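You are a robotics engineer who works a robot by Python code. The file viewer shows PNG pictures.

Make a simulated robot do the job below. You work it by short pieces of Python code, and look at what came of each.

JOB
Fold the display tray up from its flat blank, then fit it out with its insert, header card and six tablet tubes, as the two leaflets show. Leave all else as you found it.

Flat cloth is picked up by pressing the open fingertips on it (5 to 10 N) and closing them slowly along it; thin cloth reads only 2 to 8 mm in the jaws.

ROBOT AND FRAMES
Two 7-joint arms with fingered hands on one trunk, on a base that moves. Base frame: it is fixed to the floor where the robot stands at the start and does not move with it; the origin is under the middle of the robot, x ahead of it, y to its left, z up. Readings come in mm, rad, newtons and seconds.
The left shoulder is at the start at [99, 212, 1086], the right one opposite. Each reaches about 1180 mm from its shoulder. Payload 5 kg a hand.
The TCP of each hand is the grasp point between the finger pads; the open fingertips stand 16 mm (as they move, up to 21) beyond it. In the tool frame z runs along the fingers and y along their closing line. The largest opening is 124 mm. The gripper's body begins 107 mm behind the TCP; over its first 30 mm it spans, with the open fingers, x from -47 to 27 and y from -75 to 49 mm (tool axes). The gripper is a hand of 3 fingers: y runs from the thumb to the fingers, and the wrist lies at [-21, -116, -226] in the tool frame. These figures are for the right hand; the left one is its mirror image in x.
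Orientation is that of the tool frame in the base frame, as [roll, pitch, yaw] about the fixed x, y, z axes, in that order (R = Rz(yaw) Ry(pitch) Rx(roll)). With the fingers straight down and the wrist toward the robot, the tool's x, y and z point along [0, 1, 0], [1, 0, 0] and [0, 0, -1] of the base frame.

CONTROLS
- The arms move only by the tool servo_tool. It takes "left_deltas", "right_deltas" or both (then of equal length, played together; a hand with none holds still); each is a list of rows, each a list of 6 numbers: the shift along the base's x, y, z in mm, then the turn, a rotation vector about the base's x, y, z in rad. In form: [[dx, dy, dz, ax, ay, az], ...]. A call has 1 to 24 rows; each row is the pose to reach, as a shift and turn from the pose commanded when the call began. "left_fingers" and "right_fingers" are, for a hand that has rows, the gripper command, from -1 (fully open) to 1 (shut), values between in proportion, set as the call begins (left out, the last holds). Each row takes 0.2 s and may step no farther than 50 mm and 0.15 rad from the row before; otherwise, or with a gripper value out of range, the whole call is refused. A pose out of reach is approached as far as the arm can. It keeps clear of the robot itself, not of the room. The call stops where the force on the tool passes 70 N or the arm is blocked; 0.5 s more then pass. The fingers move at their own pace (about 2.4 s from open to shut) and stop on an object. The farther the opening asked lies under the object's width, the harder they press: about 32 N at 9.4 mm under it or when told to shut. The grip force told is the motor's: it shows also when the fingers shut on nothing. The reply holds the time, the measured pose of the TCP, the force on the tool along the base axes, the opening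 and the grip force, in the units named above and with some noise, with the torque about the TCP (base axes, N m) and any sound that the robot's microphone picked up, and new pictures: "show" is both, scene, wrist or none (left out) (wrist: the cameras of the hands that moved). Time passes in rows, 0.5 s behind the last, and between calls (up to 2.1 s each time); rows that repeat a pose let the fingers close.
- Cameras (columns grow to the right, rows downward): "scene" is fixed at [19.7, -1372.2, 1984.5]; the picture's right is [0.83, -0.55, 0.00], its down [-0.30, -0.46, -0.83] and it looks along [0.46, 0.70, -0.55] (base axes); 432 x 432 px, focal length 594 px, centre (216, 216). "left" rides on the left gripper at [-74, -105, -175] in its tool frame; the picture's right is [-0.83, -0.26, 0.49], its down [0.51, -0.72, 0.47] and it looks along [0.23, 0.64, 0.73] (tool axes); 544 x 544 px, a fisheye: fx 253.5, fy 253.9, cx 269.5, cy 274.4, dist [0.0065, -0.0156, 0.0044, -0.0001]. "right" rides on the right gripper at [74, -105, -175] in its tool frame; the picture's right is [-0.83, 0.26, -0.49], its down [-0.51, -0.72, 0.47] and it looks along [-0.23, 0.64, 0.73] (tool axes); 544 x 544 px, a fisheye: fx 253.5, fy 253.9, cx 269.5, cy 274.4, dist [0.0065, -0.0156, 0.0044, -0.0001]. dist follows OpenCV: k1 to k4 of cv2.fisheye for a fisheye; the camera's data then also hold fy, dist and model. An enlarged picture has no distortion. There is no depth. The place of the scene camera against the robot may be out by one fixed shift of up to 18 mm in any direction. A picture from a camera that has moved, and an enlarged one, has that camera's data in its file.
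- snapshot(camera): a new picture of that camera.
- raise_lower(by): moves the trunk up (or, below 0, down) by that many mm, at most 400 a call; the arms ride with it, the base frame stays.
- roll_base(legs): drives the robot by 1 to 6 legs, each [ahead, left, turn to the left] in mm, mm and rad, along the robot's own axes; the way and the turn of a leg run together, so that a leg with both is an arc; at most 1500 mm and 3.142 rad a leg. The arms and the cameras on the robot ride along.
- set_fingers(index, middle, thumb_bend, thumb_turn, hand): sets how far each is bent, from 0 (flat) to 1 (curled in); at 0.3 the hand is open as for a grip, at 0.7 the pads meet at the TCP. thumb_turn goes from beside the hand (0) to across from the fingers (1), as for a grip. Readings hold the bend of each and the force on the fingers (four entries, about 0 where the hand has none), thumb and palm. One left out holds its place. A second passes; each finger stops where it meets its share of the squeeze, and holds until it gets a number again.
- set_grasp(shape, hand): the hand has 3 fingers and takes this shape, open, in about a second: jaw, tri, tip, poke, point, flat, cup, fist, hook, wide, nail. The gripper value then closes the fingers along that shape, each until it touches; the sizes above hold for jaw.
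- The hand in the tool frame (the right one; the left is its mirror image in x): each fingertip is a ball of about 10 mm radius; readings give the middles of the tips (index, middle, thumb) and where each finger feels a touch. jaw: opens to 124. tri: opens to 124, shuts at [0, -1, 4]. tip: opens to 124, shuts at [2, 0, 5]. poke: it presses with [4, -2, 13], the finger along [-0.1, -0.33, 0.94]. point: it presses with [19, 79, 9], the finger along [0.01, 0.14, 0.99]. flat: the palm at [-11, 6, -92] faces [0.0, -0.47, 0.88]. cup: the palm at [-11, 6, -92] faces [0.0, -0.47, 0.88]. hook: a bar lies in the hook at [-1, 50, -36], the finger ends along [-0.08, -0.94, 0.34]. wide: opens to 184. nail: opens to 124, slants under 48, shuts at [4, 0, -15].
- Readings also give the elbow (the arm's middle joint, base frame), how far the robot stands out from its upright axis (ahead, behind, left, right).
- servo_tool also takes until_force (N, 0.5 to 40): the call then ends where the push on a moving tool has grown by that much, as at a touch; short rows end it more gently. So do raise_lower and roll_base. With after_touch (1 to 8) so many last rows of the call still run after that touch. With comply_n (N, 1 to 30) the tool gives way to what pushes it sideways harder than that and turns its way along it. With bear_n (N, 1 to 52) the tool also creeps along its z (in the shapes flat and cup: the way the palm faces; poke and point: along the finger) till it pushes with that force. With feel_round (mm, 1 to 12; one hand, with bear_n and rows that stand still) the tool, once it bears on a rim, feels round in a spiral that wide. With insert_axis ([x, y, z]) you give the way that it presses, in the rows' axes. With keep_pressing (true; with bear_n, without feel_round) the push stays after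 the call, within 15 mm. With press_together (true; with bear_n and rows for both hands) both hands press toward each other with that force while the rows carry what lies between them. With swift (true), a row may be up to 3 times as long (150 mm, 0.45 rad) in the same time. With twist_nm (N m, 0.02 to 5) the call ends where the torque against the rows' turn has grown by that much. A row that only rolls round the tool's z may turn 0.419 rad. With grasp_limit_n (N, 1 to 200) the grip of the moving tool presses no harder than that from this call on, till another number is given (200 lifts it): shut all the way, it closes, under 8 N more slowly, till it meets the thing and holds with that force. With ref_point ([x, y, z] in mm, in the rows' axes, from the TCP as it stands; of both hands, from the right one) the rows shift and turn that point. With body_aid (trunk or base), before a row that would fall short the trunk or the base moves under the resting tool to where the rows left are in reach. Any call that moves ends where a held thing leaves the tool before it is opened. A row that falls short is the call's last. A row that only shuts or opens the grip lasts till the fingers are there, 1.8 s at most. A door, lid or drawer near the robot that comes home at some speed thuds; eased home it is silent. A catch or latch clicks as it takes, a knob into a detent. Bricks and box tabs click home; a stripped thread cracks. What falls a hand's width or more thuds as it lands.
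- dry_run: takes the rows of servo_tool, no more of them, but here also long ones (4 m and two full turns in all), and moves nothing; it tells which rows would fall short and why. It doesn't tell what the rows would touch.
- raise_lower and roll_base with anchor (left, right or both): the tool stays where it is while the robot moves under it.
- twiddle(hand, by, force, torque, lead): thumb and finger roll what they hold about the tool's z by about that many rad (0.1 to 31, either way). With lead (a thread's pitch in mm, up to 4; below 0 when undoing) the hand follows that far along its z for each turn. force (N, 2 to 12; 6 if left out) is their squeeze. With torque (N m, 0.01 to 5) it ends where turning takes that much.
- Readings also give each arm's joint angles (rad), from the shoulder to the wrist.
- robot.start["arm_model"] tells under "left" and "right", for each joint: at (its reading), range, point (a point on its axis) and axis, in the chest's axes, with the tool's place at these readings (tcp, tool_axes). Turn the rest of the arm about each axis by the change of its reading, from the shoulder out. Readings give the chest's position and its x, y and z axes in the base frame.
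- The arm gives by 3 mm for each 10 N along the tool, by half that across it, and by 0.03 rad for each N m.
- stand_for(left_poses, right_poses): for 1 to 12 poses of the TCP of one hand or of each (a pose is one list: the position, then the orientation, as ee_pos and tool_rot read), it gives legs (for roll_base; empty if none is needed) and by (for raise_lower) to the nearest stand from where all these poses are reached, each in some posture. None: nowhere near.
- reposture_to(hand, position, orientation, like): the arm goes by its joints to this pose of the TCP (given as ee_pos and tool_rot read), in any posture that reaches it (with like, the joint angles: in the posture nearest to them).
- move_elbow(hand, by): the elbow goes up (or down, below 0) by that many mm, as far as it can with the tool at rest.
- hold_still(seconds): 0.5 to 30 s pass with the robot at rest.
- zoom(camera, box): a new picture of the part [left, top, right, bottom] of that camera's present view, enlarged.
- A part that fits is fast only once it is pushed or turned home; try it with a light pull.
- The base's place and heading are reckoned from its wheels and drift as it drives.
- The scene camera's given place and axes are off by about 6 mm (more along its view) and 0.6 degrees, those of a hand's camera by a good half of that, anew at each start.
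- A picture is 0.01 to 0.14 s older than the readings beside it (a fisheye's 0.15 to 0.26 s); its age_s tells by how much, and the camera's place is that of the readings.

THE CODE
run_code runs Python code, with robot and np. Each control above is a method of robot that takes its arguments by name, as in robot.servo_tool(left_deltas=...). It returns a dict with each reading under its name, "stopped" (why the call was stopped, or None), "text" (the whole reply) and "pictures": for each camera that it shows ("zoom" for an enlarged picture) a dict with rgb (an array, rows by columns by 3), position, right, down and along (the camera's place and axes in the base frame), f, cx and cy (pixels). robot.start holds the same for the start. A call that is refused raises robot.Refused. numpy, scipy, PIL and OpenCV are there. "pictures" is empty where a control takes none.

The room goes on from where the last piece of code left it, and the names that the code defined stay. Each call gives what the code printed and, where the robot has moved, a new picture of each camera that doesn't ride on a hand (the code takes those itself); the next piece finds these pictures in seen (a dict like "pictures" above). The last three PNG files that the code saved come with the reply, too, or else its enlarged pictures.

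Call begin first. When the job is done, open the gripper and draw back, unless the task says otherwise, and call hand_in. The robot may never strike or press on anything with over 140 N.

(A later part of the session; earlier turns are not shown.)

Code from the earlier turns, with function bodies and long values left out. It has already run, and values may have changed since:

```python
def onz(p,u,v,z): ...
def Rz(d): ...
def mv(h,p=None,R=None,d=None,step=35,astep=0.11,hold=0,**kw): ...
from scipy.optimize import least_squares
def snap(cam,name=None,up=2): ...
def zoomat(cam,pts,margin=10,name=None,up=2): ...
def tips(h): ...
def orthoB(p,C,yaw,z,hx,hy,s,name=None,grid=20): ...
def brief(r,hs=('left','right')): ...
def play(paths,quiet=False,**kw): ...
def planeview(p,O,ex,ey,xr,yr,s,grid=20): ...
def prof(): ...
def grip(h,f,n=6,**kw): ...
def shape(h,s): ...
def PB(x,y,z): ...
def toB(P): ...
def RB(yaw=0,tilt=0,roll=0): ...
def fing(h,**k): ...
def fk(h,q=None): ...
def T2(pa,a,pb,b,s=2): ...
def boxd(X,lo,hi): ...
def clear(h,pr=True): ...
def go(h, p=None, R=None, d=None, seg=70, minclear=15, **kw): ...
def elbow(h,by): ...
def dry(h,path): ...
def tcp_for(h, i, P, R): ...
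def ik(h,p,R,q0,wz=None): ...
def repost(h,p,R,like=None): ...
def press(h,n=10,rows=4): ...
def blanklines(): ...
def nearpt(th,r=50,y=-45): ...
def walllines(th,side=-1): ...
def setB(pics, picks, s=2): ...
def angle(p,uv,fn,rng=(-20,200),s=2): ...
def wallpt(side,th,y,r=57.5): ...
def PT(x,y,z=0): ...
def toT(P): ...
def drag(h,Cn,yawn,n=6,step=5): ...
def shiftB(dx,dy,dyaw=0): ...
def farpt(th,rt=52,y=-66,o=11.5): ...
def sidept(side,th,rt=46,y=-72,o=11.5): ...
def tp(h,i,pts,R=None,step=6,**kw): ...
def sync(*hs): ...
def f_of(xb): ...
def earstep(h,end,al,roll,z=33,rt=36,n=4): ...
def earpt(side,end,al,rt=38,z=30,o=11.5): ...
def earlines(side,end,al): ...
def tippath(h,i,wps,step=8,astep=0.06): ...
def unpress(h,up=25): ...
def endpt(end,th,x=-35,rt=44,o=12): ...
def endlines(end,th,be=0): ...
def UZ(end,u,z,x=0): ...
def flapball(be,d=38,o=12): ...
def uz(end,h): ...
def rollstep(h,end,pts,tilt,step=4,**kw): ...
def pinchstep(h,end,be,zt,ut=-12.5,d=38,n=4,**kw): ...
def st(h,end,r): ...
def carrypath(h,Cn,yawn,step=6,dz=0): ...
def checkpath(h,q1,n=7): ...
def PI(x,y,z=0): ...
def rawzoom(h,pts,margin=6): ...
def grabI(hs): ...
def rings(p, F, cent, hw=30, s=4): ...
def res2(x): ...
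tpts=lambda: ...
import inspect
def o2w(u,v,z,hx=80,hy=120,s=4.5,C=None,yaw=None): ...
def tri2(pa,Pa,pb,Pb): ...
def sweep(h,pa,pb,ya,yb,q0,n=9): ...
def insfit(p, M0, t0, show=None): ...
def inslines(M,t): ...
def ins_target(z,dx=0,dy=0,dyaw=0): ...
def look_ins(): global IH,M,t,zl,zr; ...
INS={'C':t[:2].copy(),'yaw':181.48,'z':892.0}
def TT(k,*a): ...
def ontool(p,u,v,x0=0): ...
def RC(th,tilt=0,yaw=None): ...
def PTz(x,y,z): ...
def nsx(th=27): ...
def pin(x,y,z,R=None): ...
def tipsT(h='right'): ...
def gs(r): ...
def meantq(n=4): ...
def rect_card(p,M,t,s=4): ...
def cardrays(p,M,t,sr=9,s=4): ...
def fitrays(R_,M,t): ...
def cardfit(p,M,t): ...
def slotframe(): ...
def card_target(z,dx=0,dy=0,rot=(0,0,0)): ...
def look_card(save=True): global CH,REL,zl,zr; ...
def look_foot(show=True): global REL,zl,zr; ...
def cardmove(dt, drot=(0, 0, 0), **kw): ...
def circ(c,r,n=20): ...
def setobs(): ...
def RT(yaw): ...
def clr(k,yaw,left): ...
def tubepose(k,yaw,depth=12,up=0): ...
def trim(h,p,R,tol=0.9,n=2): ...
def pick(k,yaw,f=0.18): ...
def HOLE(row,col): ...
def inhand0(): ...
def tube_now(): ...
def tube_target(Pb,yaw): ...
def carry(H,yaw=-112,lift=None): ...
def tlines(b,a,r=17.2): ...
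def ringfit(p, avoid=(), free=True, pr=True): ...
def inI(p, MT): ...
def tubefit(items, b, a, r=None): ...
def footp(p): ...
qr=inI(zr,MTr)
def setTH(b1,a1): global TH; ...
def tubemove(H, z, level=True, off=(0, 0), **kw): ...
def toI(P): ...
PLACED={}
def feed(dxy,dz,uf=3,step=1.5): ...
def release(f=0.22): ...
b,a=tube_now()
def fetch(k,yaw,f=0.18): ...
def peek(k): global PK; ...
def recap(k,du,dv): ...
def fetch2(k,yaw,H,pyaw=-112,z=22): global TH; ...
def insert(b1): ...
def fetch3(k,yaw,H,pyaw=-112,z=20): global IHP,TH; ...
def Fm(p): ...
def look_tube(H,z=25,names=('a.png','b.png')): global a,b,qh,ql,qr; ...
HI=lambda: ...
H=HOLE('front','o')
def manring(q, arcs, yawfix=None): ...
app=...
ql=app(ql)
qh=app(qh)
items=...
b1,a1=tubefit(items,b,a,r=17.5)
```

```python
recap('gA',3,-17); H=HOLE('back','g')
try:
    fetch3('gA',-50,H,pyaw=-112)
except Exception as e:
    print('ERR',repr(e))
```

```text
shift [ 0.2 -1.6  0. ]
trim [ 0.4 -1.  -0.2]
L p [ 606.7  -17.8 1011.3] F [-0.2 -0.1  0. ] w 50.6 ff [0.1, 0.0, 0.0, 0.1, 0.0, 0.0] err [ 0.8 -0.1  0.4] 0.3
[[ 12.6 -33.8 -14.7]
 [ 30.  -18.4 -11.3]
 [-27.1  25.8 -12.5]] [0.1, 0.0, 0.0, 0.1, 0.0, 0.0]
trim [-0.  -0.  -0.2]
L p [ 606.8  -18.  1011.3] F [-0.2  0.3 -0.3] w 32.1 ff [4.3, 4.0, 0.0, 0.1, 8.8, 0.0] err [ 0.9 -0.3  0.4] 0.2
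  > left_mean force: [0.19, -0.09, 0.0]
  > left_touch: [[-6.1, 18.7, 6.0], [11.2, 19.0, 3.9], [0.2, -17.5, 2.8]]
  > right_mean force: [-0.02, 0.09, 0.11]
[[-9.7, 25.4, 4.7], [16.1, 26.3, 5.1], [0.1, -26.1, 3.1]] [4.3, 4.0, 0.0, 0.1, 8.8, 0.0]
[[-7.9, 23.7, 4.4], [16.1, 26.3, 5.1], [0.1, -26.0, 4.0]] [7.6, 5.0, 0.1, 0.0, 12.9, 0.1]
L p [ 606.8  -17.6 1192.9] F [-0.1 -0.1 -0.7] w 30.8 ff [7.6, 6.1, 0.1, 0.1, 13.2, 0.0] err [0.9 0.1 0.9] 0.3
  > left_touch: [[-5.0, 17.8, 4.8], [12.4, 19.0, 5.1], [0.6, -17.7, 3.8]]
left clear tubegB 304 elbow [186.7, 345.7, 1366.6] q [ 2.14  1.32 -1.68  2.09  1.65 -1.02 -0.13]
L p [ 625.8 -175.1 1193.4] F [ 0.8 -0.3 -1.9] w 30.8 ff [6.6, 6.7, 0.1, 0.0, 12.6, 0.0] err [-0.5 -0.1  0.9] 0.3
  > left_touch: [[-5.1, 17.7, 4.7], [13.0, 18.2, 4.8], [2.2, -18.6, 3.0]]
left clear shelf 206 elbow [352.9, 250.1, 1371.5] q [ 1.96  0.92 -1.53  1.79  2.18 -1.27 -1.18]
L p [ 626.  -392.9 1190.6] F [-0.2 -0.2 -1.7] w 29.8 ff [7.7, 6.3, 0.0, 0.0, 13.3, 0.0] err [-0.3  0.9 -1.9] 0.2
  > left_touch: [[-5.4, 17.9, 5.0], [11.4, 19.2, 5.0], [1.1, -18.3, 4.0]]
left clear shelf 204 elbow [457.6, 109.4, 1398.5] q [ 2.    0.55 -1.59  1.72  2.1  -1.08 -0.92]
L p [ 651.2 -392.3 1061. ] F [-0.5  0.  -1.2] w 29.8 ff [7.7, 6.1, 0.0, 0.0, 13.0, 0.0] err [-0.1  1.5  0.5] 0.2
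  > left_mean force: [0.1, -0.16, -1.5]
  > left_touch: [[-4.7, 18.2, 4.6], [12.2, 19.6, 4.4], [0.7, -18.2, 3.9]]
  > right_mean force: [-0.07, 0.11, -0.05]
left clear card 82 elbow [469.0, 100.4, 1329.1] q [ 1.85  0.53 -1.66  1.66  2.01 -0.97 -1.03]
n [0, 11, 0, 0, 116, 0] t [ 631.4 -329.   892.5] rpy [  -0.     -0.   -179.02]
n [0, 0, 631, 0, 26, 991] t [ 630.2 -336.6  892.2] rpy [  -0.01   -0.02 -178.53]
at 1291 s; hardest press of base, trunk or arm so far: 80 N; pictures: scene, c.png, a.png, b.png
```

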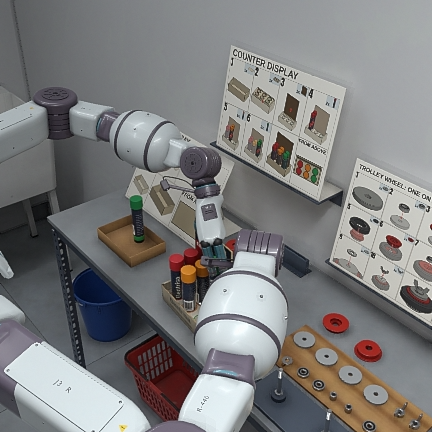

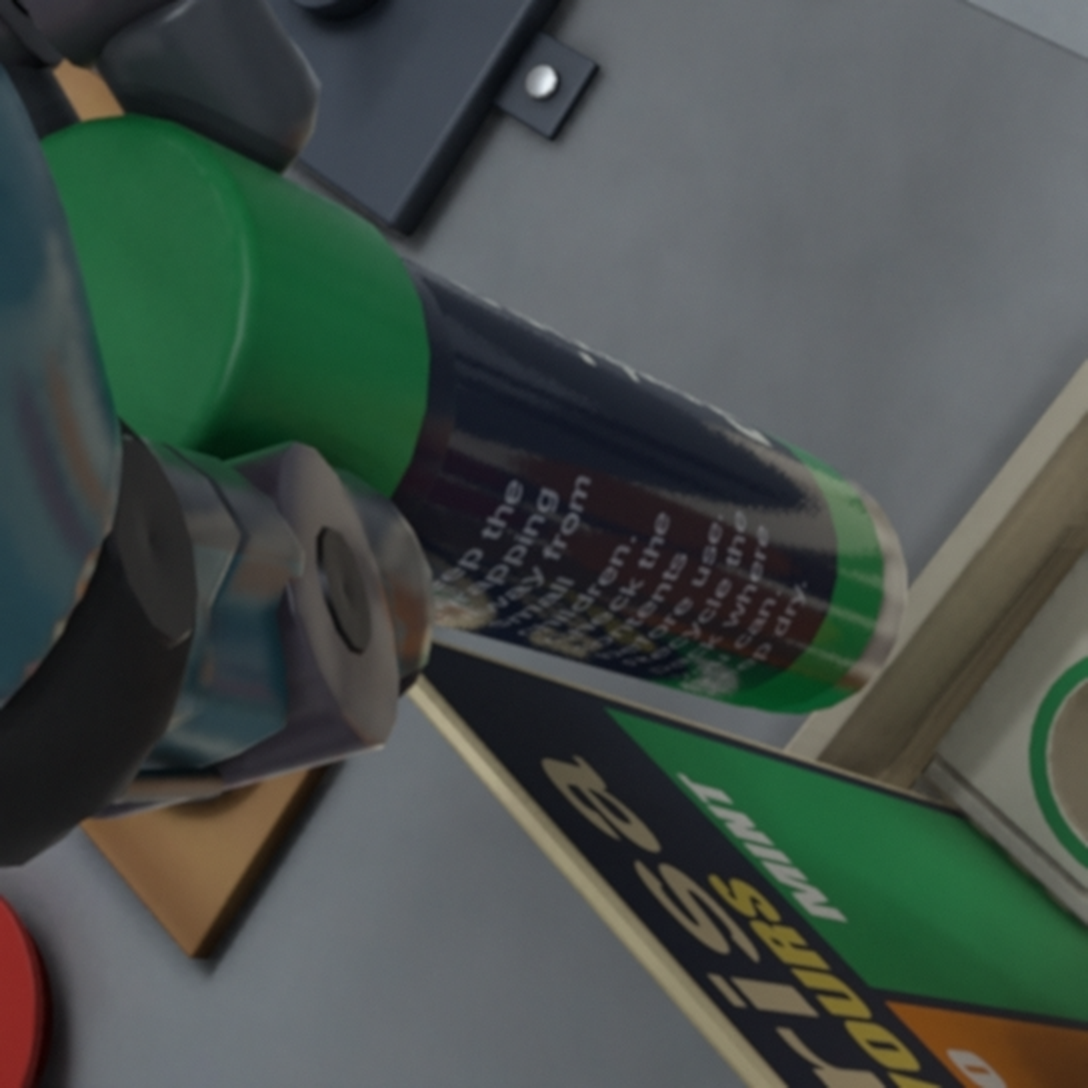

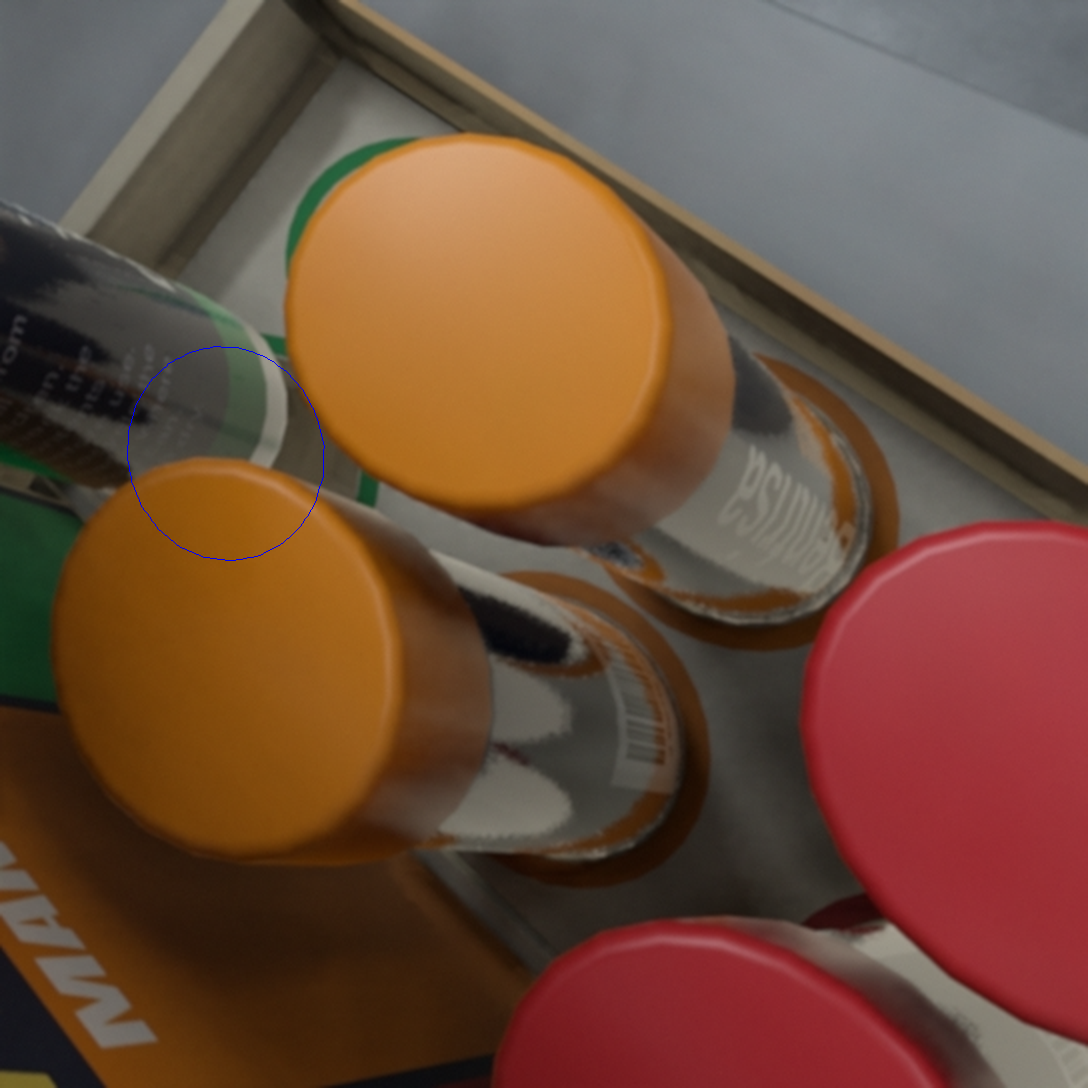

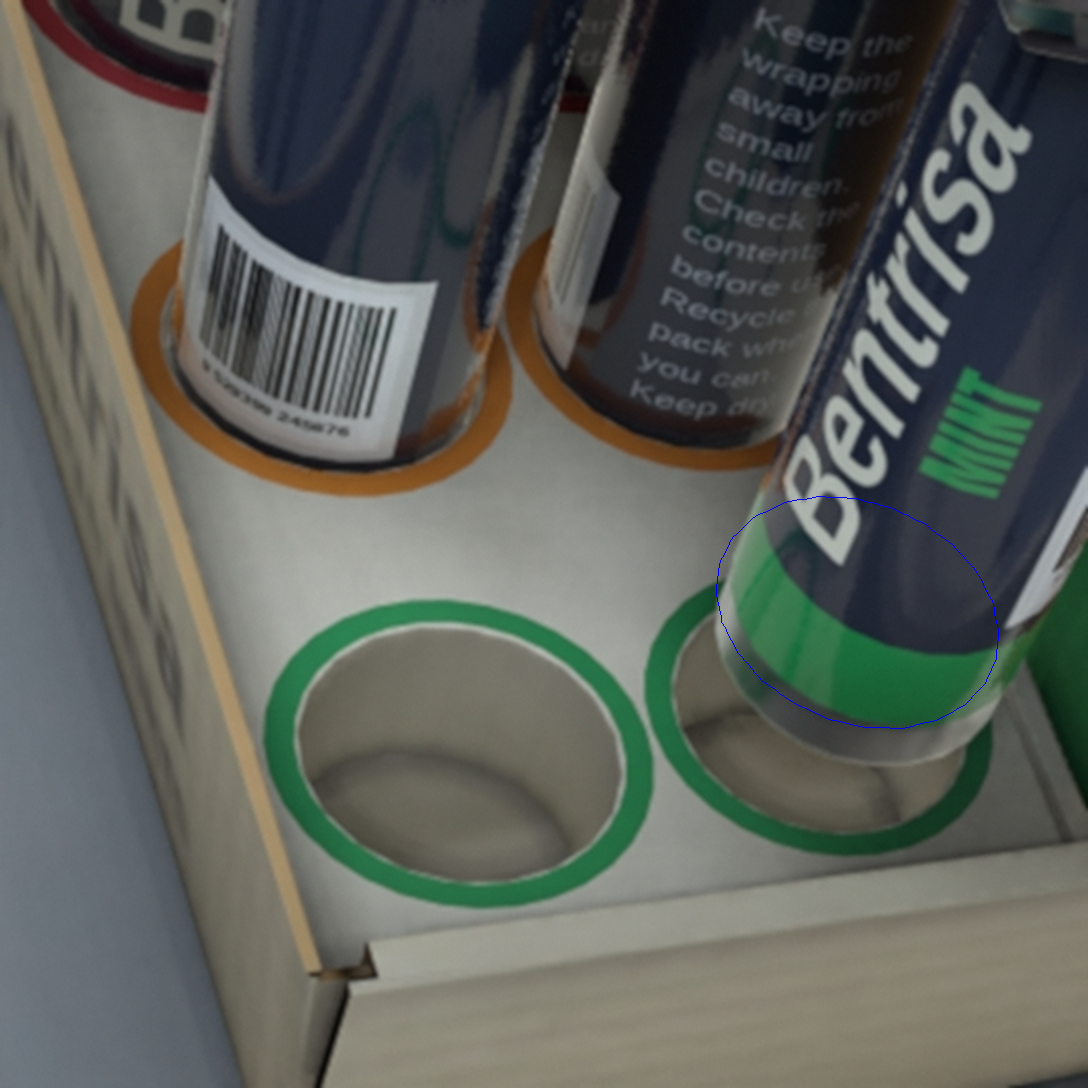

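```python
app=manring(ql,[(('front','o',22.1),[(760,355),(820,385),(868,430),(895,490),(899,530),(800,645),(750,650),(690,637),(640,607)]),(('back','o',22.1),[(505,573),(560,572),(620,598),(672,648),(703,715),(709,770),(695,825),(655,868),(600,886),(540,878)]),(('front','g',22.1),[(412,138),(360,148),(315,182),(290,225),(287,260)])])
ql=app(ql); qh=app(qh)
HP=[('foot',[(860,490),(890,525),(906,575),(903,625),(883,668),(850,698),(812,713)]),('side',[(415,263),(620,365),(800,452),(445,625),(600,670),(745,708)]),('cap',[(404,260),(423,305),(430,370),(420,435),(393,495)])]
items=HI()+[(ql,'foot',[(250,328),(275,360),(288,400),(284,440),(272,465)]),(qr,'foot',[(716,625),(728,665),(765,718),(820,752),(880,765),(940,757),(985,730)]),(qr,'side',[(950,30),(850,270),(765,480),(725,585),(1085,550),(1035,630),(1003,700)])]
b1,a1=tubefit(items,b,a,r=17.5); print(b1-H,a1.round(3)); setTH(b1,a1)
r=tubemove(H,11,step=5,hold=1); r=tubemove(H,4.5,step=3,hold=3,until_force=2,ff=0.6)
look_tube(H)
```

```text
ring corr [-0.11  1.85 -0.17] [-0.1 -0.4 -0.1 -0.2 -0.2 -0.3 -0.2 -0.1 -0.  -0.1  0.3  0.1  0.  -0.2 -0.1  0.1 -0.  -0.2 -0.5 -0.5 -0.4 -0.4 -0.  -0.3]
r 17.0 res [-0.5 -0.3 -0.2 -0.2 -0.2 -0.3 -0.3  0.1 -0.1  0.  -0.1  0.2 -0.1  0.1  0.1  0.   0.1  0.  -0.4 -0.1  0.4  0.5  0.3  0.2 -0.1  0.1  0.1 -0.1 -0.2  0.  -0.6
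 -0.   0.3  0.2  0.5 -0.4 -0. ]
[-2.4  -5.58 23.55] [0.01 0.02 1.  ]
L p [ 653.3 -390.6 1048.2] F [-0.5  0.7 -1.8] w 29.8 ff [7.8, 6.2, 0.0, 0.1, 13.0, 0.1] err [ 0.8 -0.6 -0.4] 0.1
  > left_touch: [[-4.3, 18.2, 5.7], [11.9, 18.9, 4.9], [1.3, -18.2, 4.3]]
foot [ 0.9 -0.5 10.6] lean [-0. -0.]
L p [ 652.7 -390.  1042.8] F [ 0.  -0.5 -2.5] w 29.8 ff [7.8, 6.3, 0.0, 0.0, 12.9, 0.1] err [ 0.6 -0.3  0.4] 0.1
  > left_mean force: [-0.08, -0.04, -1.24]
  > left_touch: [[-5.4, 18.1, 5.3], [12.1, 19.1, 4.5], [0.9, -17.9, 3.9]]
  > right_mean force: [0.33, 0.23, -0.04]
foot [0.3 0.1 5.2] lean [-0. -0.]
n [0, 0, 0, 0, 65, 0] t [ 630.9 -330.9  892.5] rpy [  -0.     -0.   -179.66]
n [0, 0, 367, 0, 25, 996] t [ 630.5 -336.8  892.3] rpy [  -0.01   -0.04 -178.9 ]
at 1294 s; hardest press of base, trunk or arm so far: 80 N; pictures: scene, a.png, b.png
```

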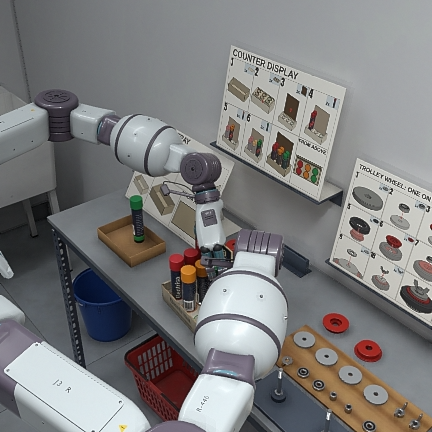

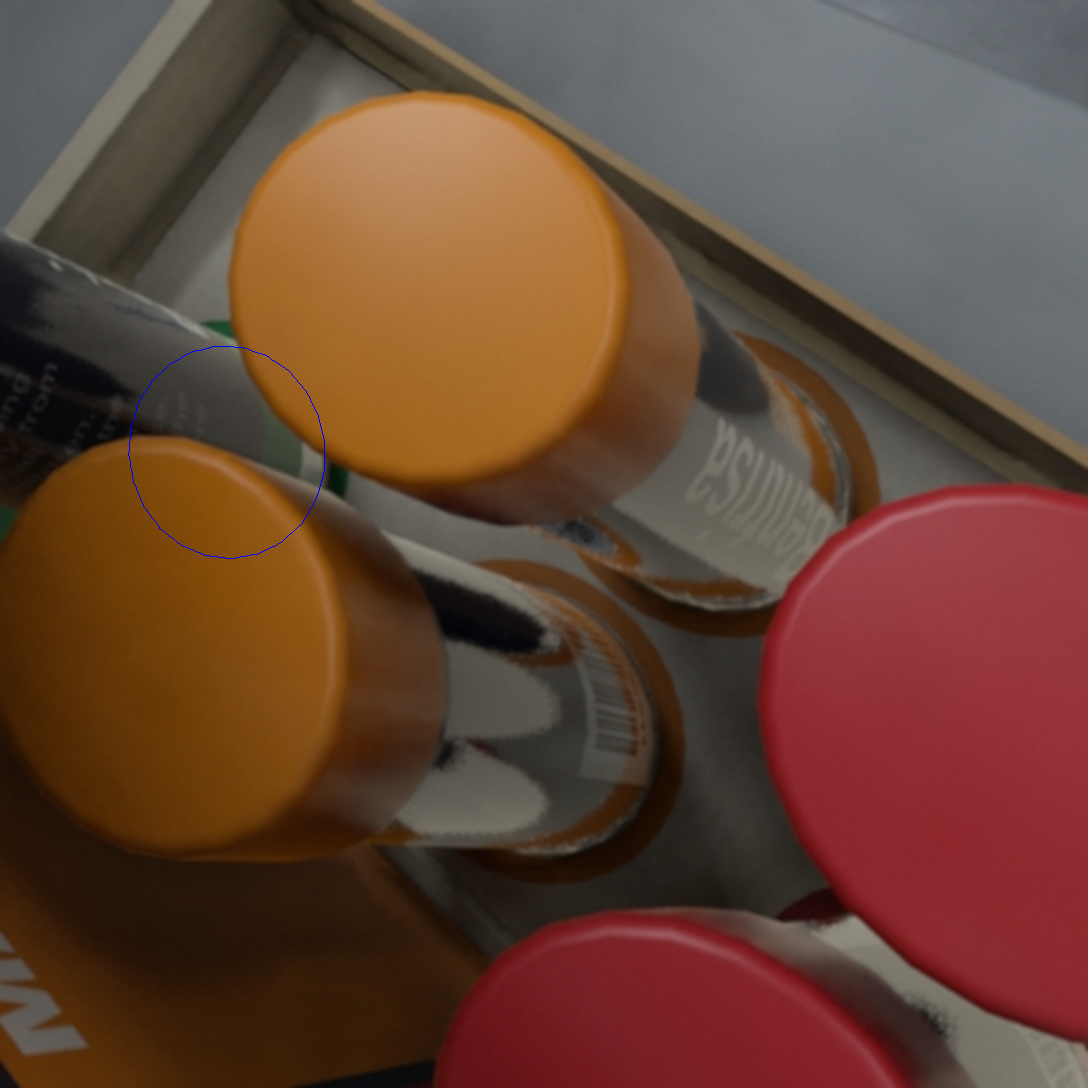

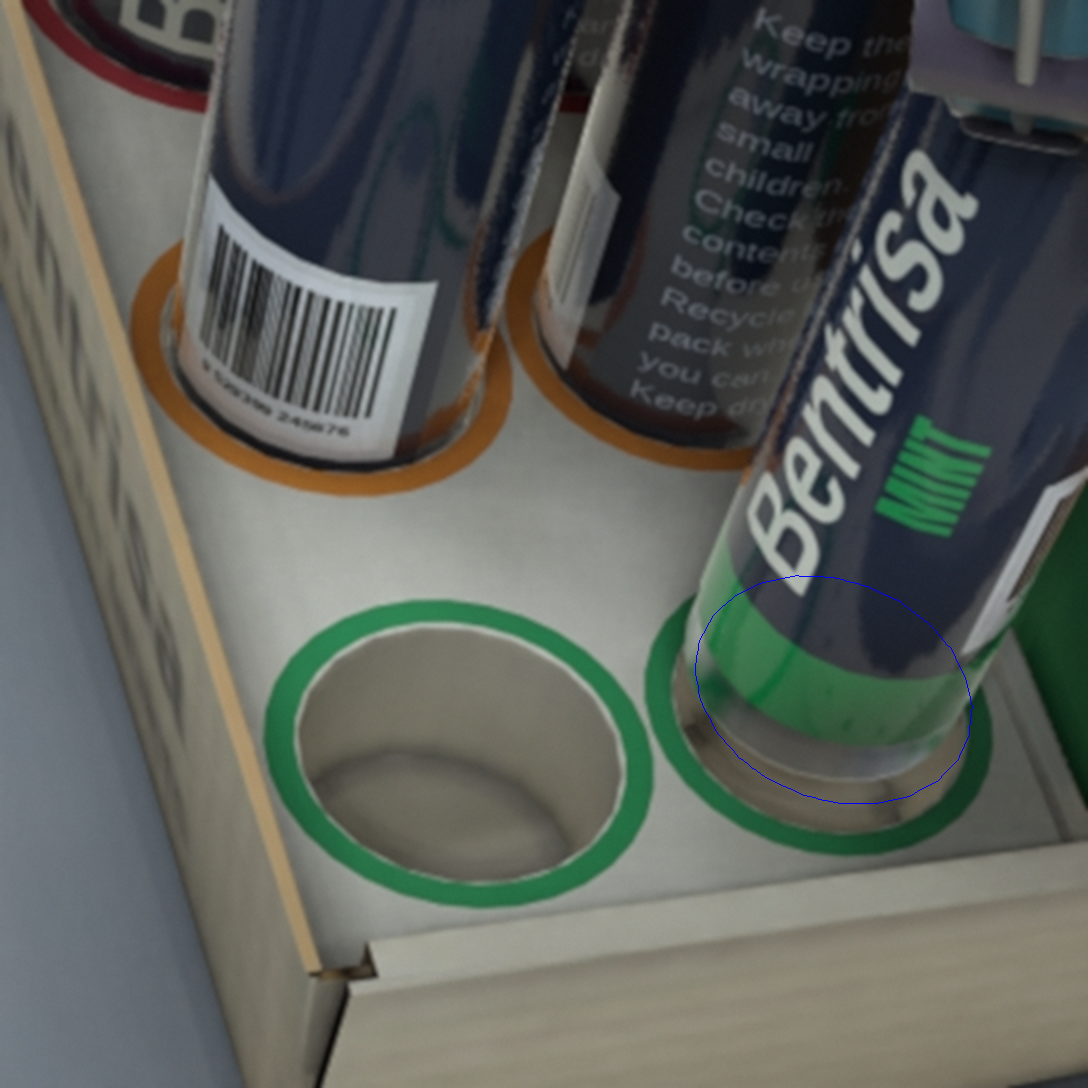

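```python
app=manring(ql,[(('front','o',22.1),[(738,331),(800,360),(848,408),(875,465),(879,500),(760,635),(715,636),(660,618),(612,588)]),(('back','o',22.1),[(478,562),(535,561),(592,587),(645,637),(677,705),(684,760),(670,818),(630,862),(575,883),(515,876)]),(('back','g',22.1),[(205,323),(230,321),(346,470),(345,495)])])
ql=app(ql); qh=app(qh)
items=HI()+[(qr,'foot',[(682,650),(693,690),(728,737),(785,770),(845,781),(900,772),(940,748)]),(qr,'side',[(905,100),(820,300),(740,490),(695,605),(1085,490),(1010,620),(965,710)])]
b1,a1=tubefit(items,b,a,r=17.5); print(b1-H,a1.round(3)); setTH(b1,a1)
insert(b1)
zoomat('right',np.array([H+[0,0,170],H+[-45,60,120],H]),12,'c.png');
```

```text
ring corr [-0.27  2.89 -1.29] [ 0.1  0.  -0.   0.1  0.1  0.1  0.1 -0.4 -0.5 -0.1  0.1 -0.3 -0.4 -0.4 -0.1  0.2  0.2  0.1 -0.3 -0.1  0.1 -0.4  0.2]
r 17.0 res [-0.4 -0.1 -0.   0.   0.  -0.2 -0.2  0.1 -0.   0.1 -0.1  0.2 -0.1  0.1  0.1  0.1  0.1  0.1  0.3  0.2  0.2 -0.1 -0.4 -0.4 -0.2 -1.  -0.5 -0.1 -0.1  0.6 -0.1
  0. ]
[-0.6   2.52  6.79] [0. 0. 1.]
L p [ 653.4 -391.9 1029.2] F [-1.   0.  -1.3] w 29.8 ff [7.5, 6.7, 0.0, 0.0, 13.1, 0.0] err [0.8 0.1 0.6] 0.1
  > left_touch: [[-4.8, 18.5, 5.1], [12.6, 19.2, 4.9], [2.3, -18.6, 3.9]]
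foot [ 0.1  0.6 -6.8] lean [0. 0.] [7.5, 6.7, 0.0, 0.0, 13.1, 0.0]
L p [ 652.6 -392.3 1009.5] F [-0.6  0.7  0.6] w 30.2 ff [7.7, 7.0, 0.0, 0.0, 13.6, 0.0] err [ 0.  -0.1  9.1] 0.1
STOPPED stopped in row 13 (left hand): the force on the tool changed by as much as was asked; the commanded pose now lies on the row's line, as far along as the tool got
  > left_touch: [[-4.9, 18.0, 4.4], [12.6, 19.6, 4.9], [2.2, -18.3, 4.3]]
  > stopped in row 13 (left hand): the force on the tool changed by as much as was asked; the commanded pose now lies on the row's line, as far along as the tool got
foot [ -0.7   0.2 -26.5] lean [0. 0.] [7.7, 7.0, 0.0, 0.0, 13.6, 0.0]
n [0, 0, 0, 0, 54, 0] t [ 630.6 -327.9  892.5] rpy [  -0.     -0.   -171.82]
n [0, 0, 10, 0, 8, 826] t [ 630.6 -336.8  892.6] rpy [   0.      0.01 -178.27]
at 1300 s; hardest press of base, trunk or arm so far: 80 N; pictures: scene, a.png, b.png, c.png
```

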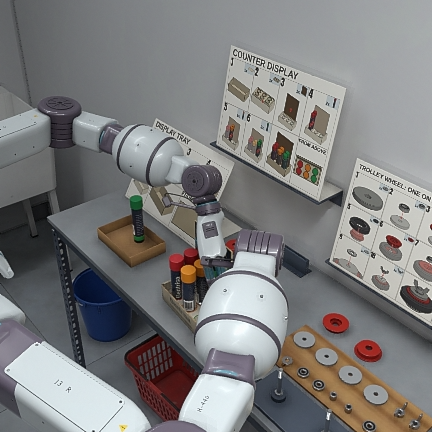

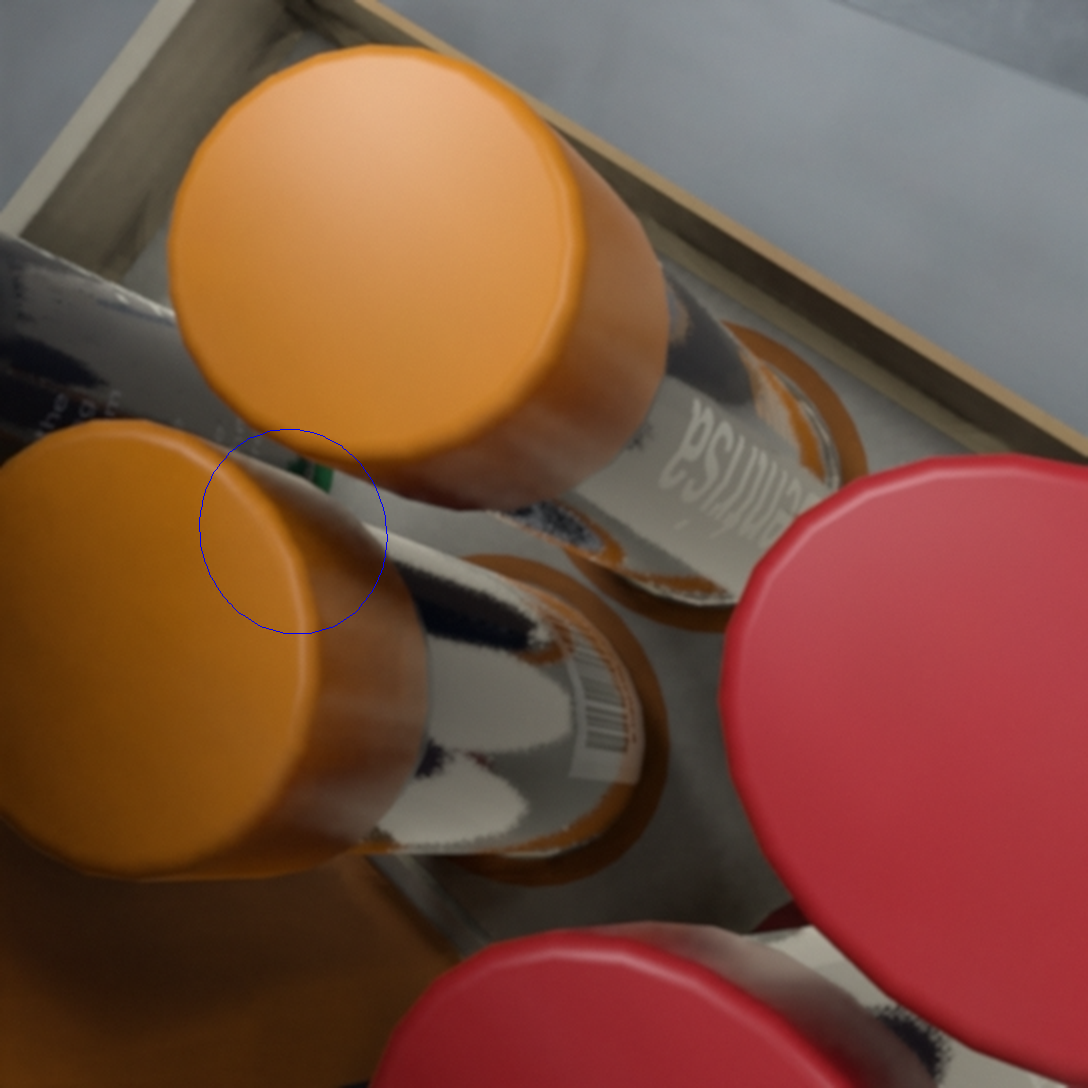

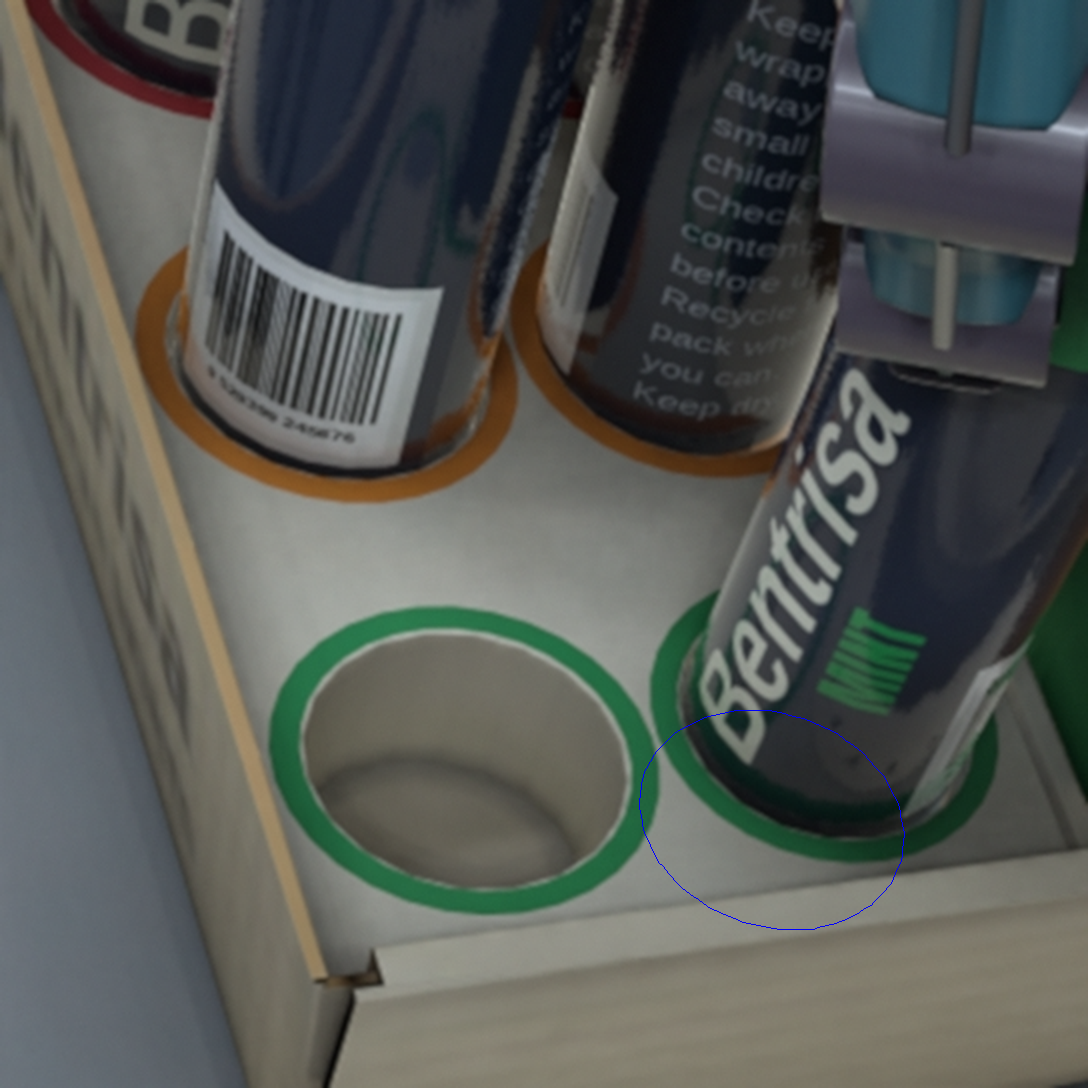

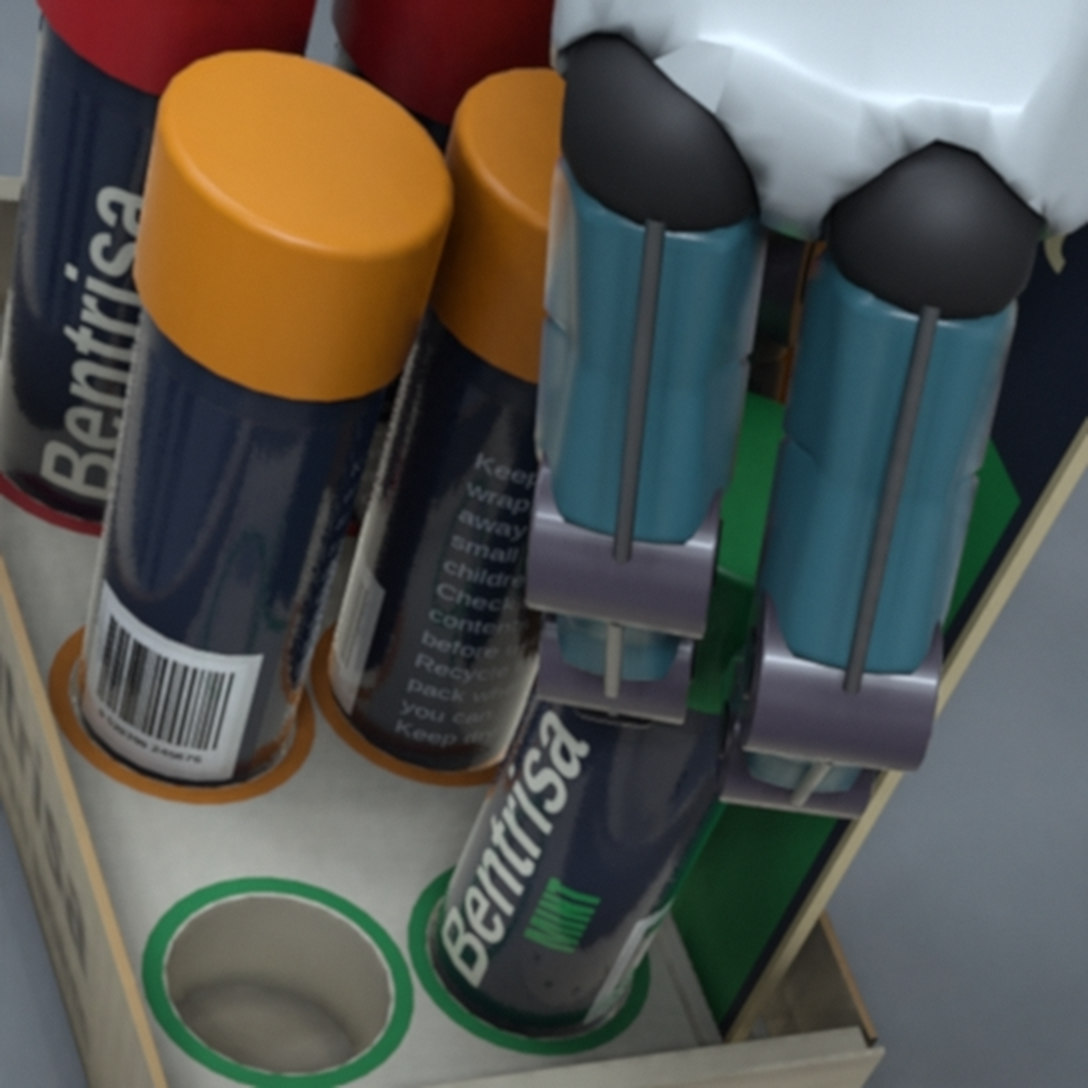

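```python
release(0.29); PLACED['gb']=(H-[0,0,30],np.array([0,0,1.]))
fetch('gB',-60,f=0.12)
```

```text
[[-8.0, 30.6, 5.3], [15.7, 31.3, 4.9], [0.2, -33.6, 3.8]] [0.0, 0.0, 0.0, 0.1, 0.3, 0.0]
L p [ 627.7 -392.1 1101.2] F [ 0.   0.1 -0.5] w 43.2 ff [0.0, 0.0, 0.1, 0.1, 0.1, 0.1] err [0.5 0.1 1.8] 0.1
L p [ 618.9 -392.6 1130.3] F [ 0.3  0.3 -1.5] w 52.4 ff [0.0, 0.1, 0.0, 0.0, 0.0, 0.0] err [ 1.7 -0.4  0.3] 0.0
left clear card 156 elbow [458.2, 111.1, 1370.5] q [ 1.94  0.56 -1.63  1.76  2.02 -1.02 -0.92]
L p [ 649.8   49.8 1097. ] F [ 0.4  0.6 -0.8] w 53.1 ff [0.0, 0.0, 0.0, 0.0, 0.0, 0.1] err [-0.4 -0.2  0.5] 0.3
left clear tubegB 206 elbow [187.4, 347.5, 1344.8] q [ 1.95  1.32 -1.71  1.87  1.83 -0.9  -0.64]
at 1315 s; hardest press of base, trunk or arm so far: 80 N; pictures: scene, a.png, b.png
```

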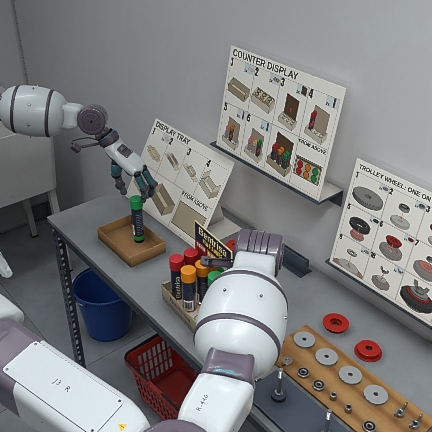

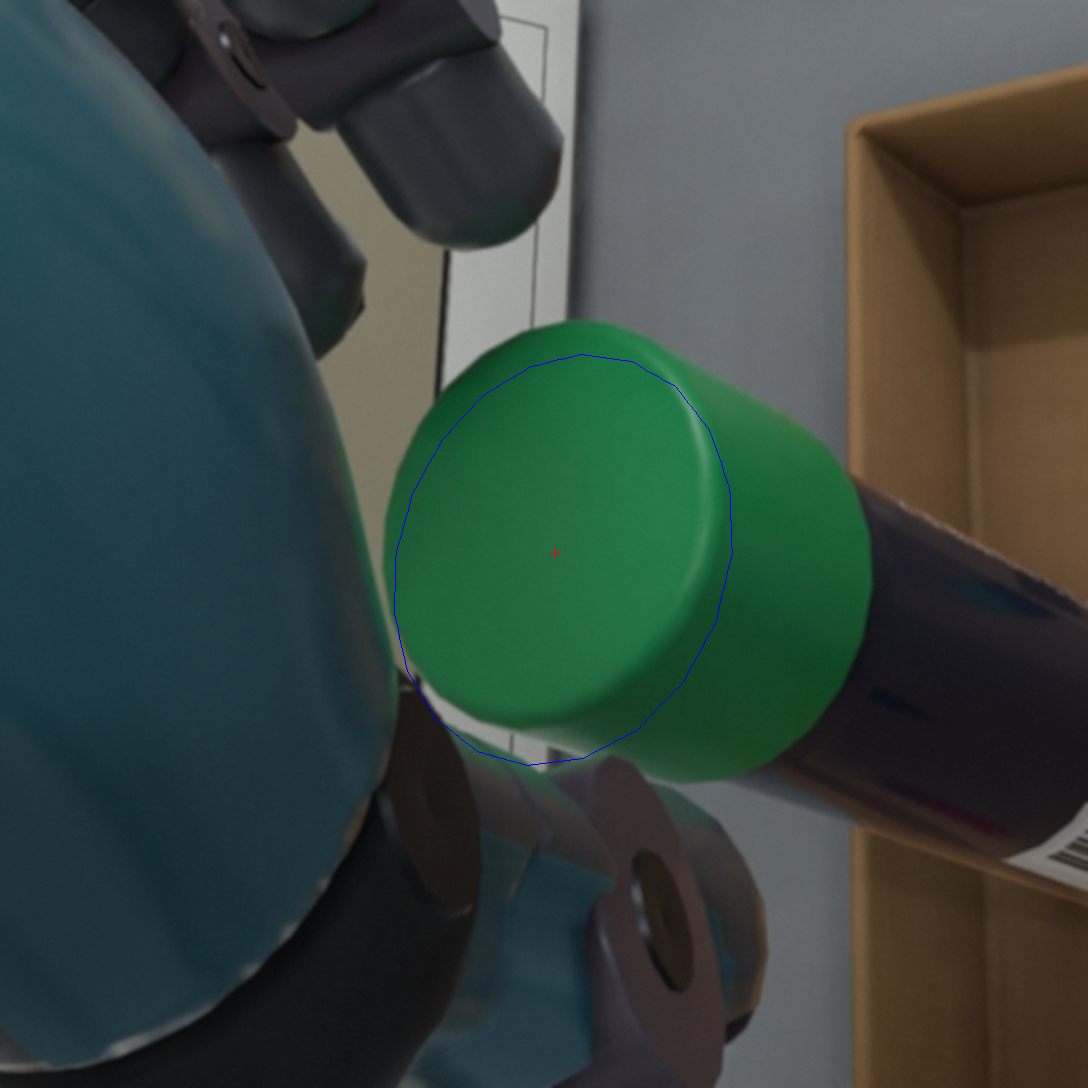

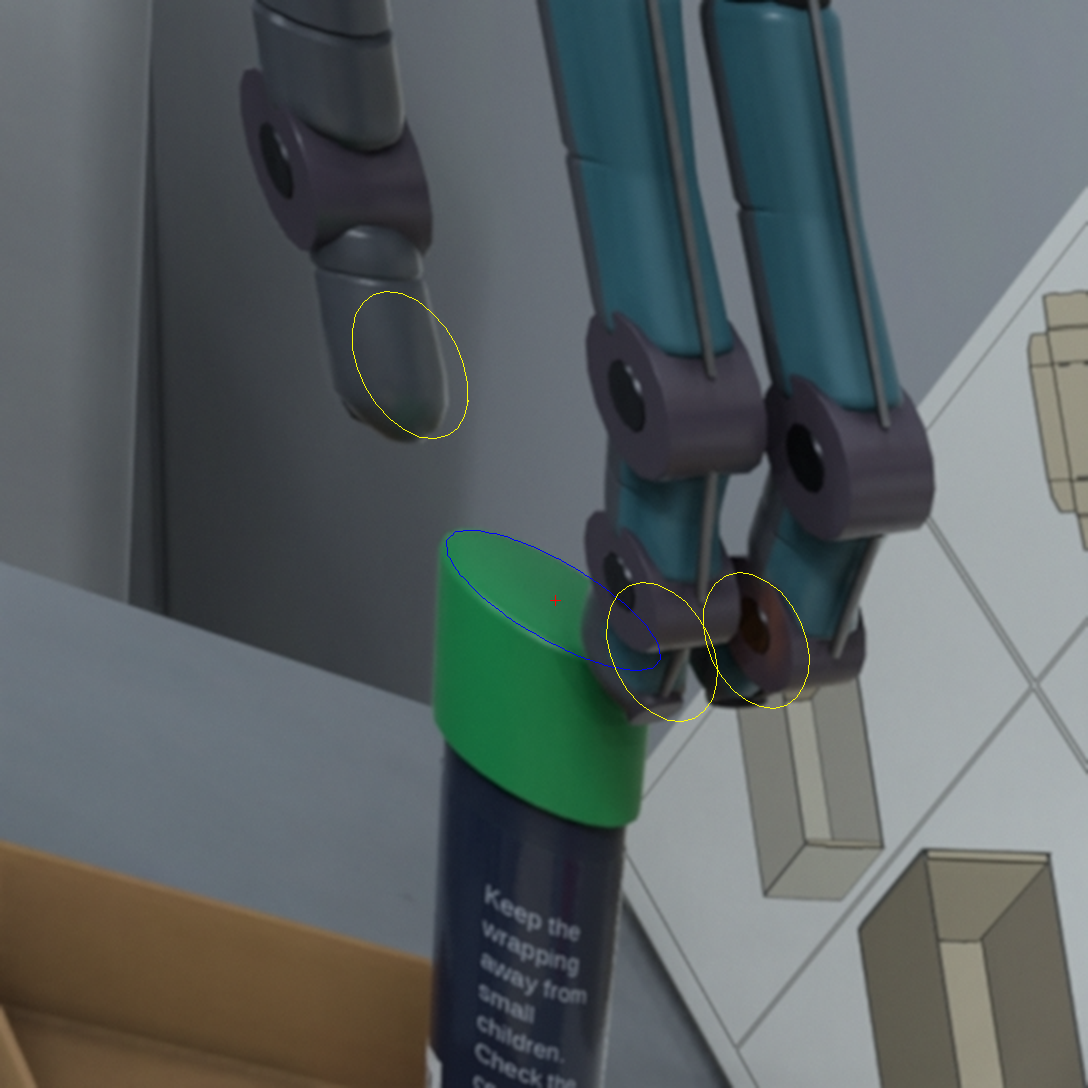

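```python
src=inspect.getsource(ringfit).replace("[(t1[2]-892)*2]","[(t1[2]-892.3)*6,((np.degrees(np.arctan2(M1[1,0],M1[0,0]))%360)-INS['yaw'])*25]")
exec(src)
recap('gB',-5,-33); H=HOLE('front','g')
try:
    fetch3('gB',-60,H,pyaw=-121)
except Exception as e:
    print('ERR',repr(e))
```

```text
shift [ 1.1 -3.2  0. ]
trim [ 0.8 -0.5 -2. ]
L p [ 652.9   46.4 1009.7] F [ 0.5 -0.3  0.1] w 51.5 ff [0.0, 0.0, 0.0, 0.0, 0.0, 0.0] err [ 2.3 -0.6 -0.2] 0.2
[[  8.2 -34.4 -16.1]
 [ 29.9 -24.8 -13. ]
 [-20.9  30.8 -13.1]] [0.0, 0.0, 0.0, 0.0, 0.0, 0.0]
trim [-1.5  0.4  1. ]
L p [ 649.7   47.2 1012.3] F [-0.4 -0.8  0. ] w 30.7 ff [4.3, 4.1, 0.1, 0.0, 9.1, 0.0] err [ 0.5 -0.1  0.8] 0.2
  > left_mean force: [-0.04, -0.14, 0.34]
  > left_touch: [[-5.7, 14.9, 4.8], [11.2, 17.3, 5.5], [1.3, -21.2, 4.0]]
  > right_mean force: [0.08, -0.03, -0.22]
[[-8.6, 21.7, 4.3], [16.1, 24.0, 4.8], [-1.0, -29.8, 4.3]] [4.3, 4.1, 0.1, 0.0, 9.1, 0.0]
[[-9.1, 21.3, 4.4], [16.1, 24.0, 4.8], [-0.9, -27.5, 3.5]] [6.7, 4.5, 0.0, 0.1, 12.4, 0.0]
L p [ 651.1   48.3 1193.3] F [ 0.3 -0.3 -0.6] w 29.0 ff [6.8, 4.9, 0.0, 0.0, 12.5, 0.0] err [1.9 1.  1.3] 0.2
  > left_touch: [[-5.7, 14.8, 4.6], [13.1, 16.5, 5.3], [0.7, -19.8, 4.0]]
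left clear shelf 273 elbow [191.9, 342.2, 1366.9] q [ 2.1   1.31 -1.66  1.86  1.88 -1.06 -0.58]
L p [ 581.9 -174.1 1194. ] F [ 1.2  0.7 -2.4] w 30.6 ff [8.2, 6.8, 0.0, 0.0, 14.0, 0.0] err [0.1 0.9 1.5] 0.2
  > left_touch: [[-5.3, 15.3, 4.6], [12.5, 17.3, 5.1], [1.4, -20.4, 2.8]]
left clear shelf 231 elbow [340.4, 257.1, 1378.5] q [ 1.99  0.95 -1.57  1.87  2.24 -1.31 -1.28]
L p [ 583.6 -393.9 1193. ] F [-0.3  0.6 -1.1] w 30.0 ff [7.6, 7.5, 0.0, 0.0, 13.1, 0.1] err [1.8 0.5 0.5] 0.2
  > left_touch: [[-4.6, 15.1, 5.0], [12.1, 17.3, 4.8], [0.5, -21.0, 3.2]]
left clear card 220 elbow [455.0, 114.4, 1404.3] q [ 2.02  0.56 -1.6   1.79  2.17 -1.1  -1.02]
L p [ 608.5 -394.2 1061.1] F [ 0.   0.2 -1.7] w 30.0 ff [7.6, 7.6, 0.0, 0.0, 13.3, 0.1] err [1.7 0.2 0.6] 0.1
  > left_mean force: [-0.22, 0.33, -1.55]
  > left_touch: [[-5.0, 14.8, 5.4], [12.2, 17.2, 5.2], [0.1, -20.6, 2.6]]
  > right_mean force: [-0.19, -0.6, 0.09]
left clear card 85 elbow [463.4, 106.7, 1336.0] q [ 1.86  0.54 -1.68  1.73  2.07 -1.   -1.14]
n [0, 37, 0, 0, 3, 96] t [ 631.  -331.7  892.3] rpy [   0.    -0.  -178.6]
n [0, 0, 0, 0, 48, 556] t [ 629.6 -336.4  892.3] rpy [  -0.     -0.   -178.57]
at 1342 s; hardest press of base, trunk or arm so far: 80 N; pictures: scene, c.png, a.png, b.png
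```

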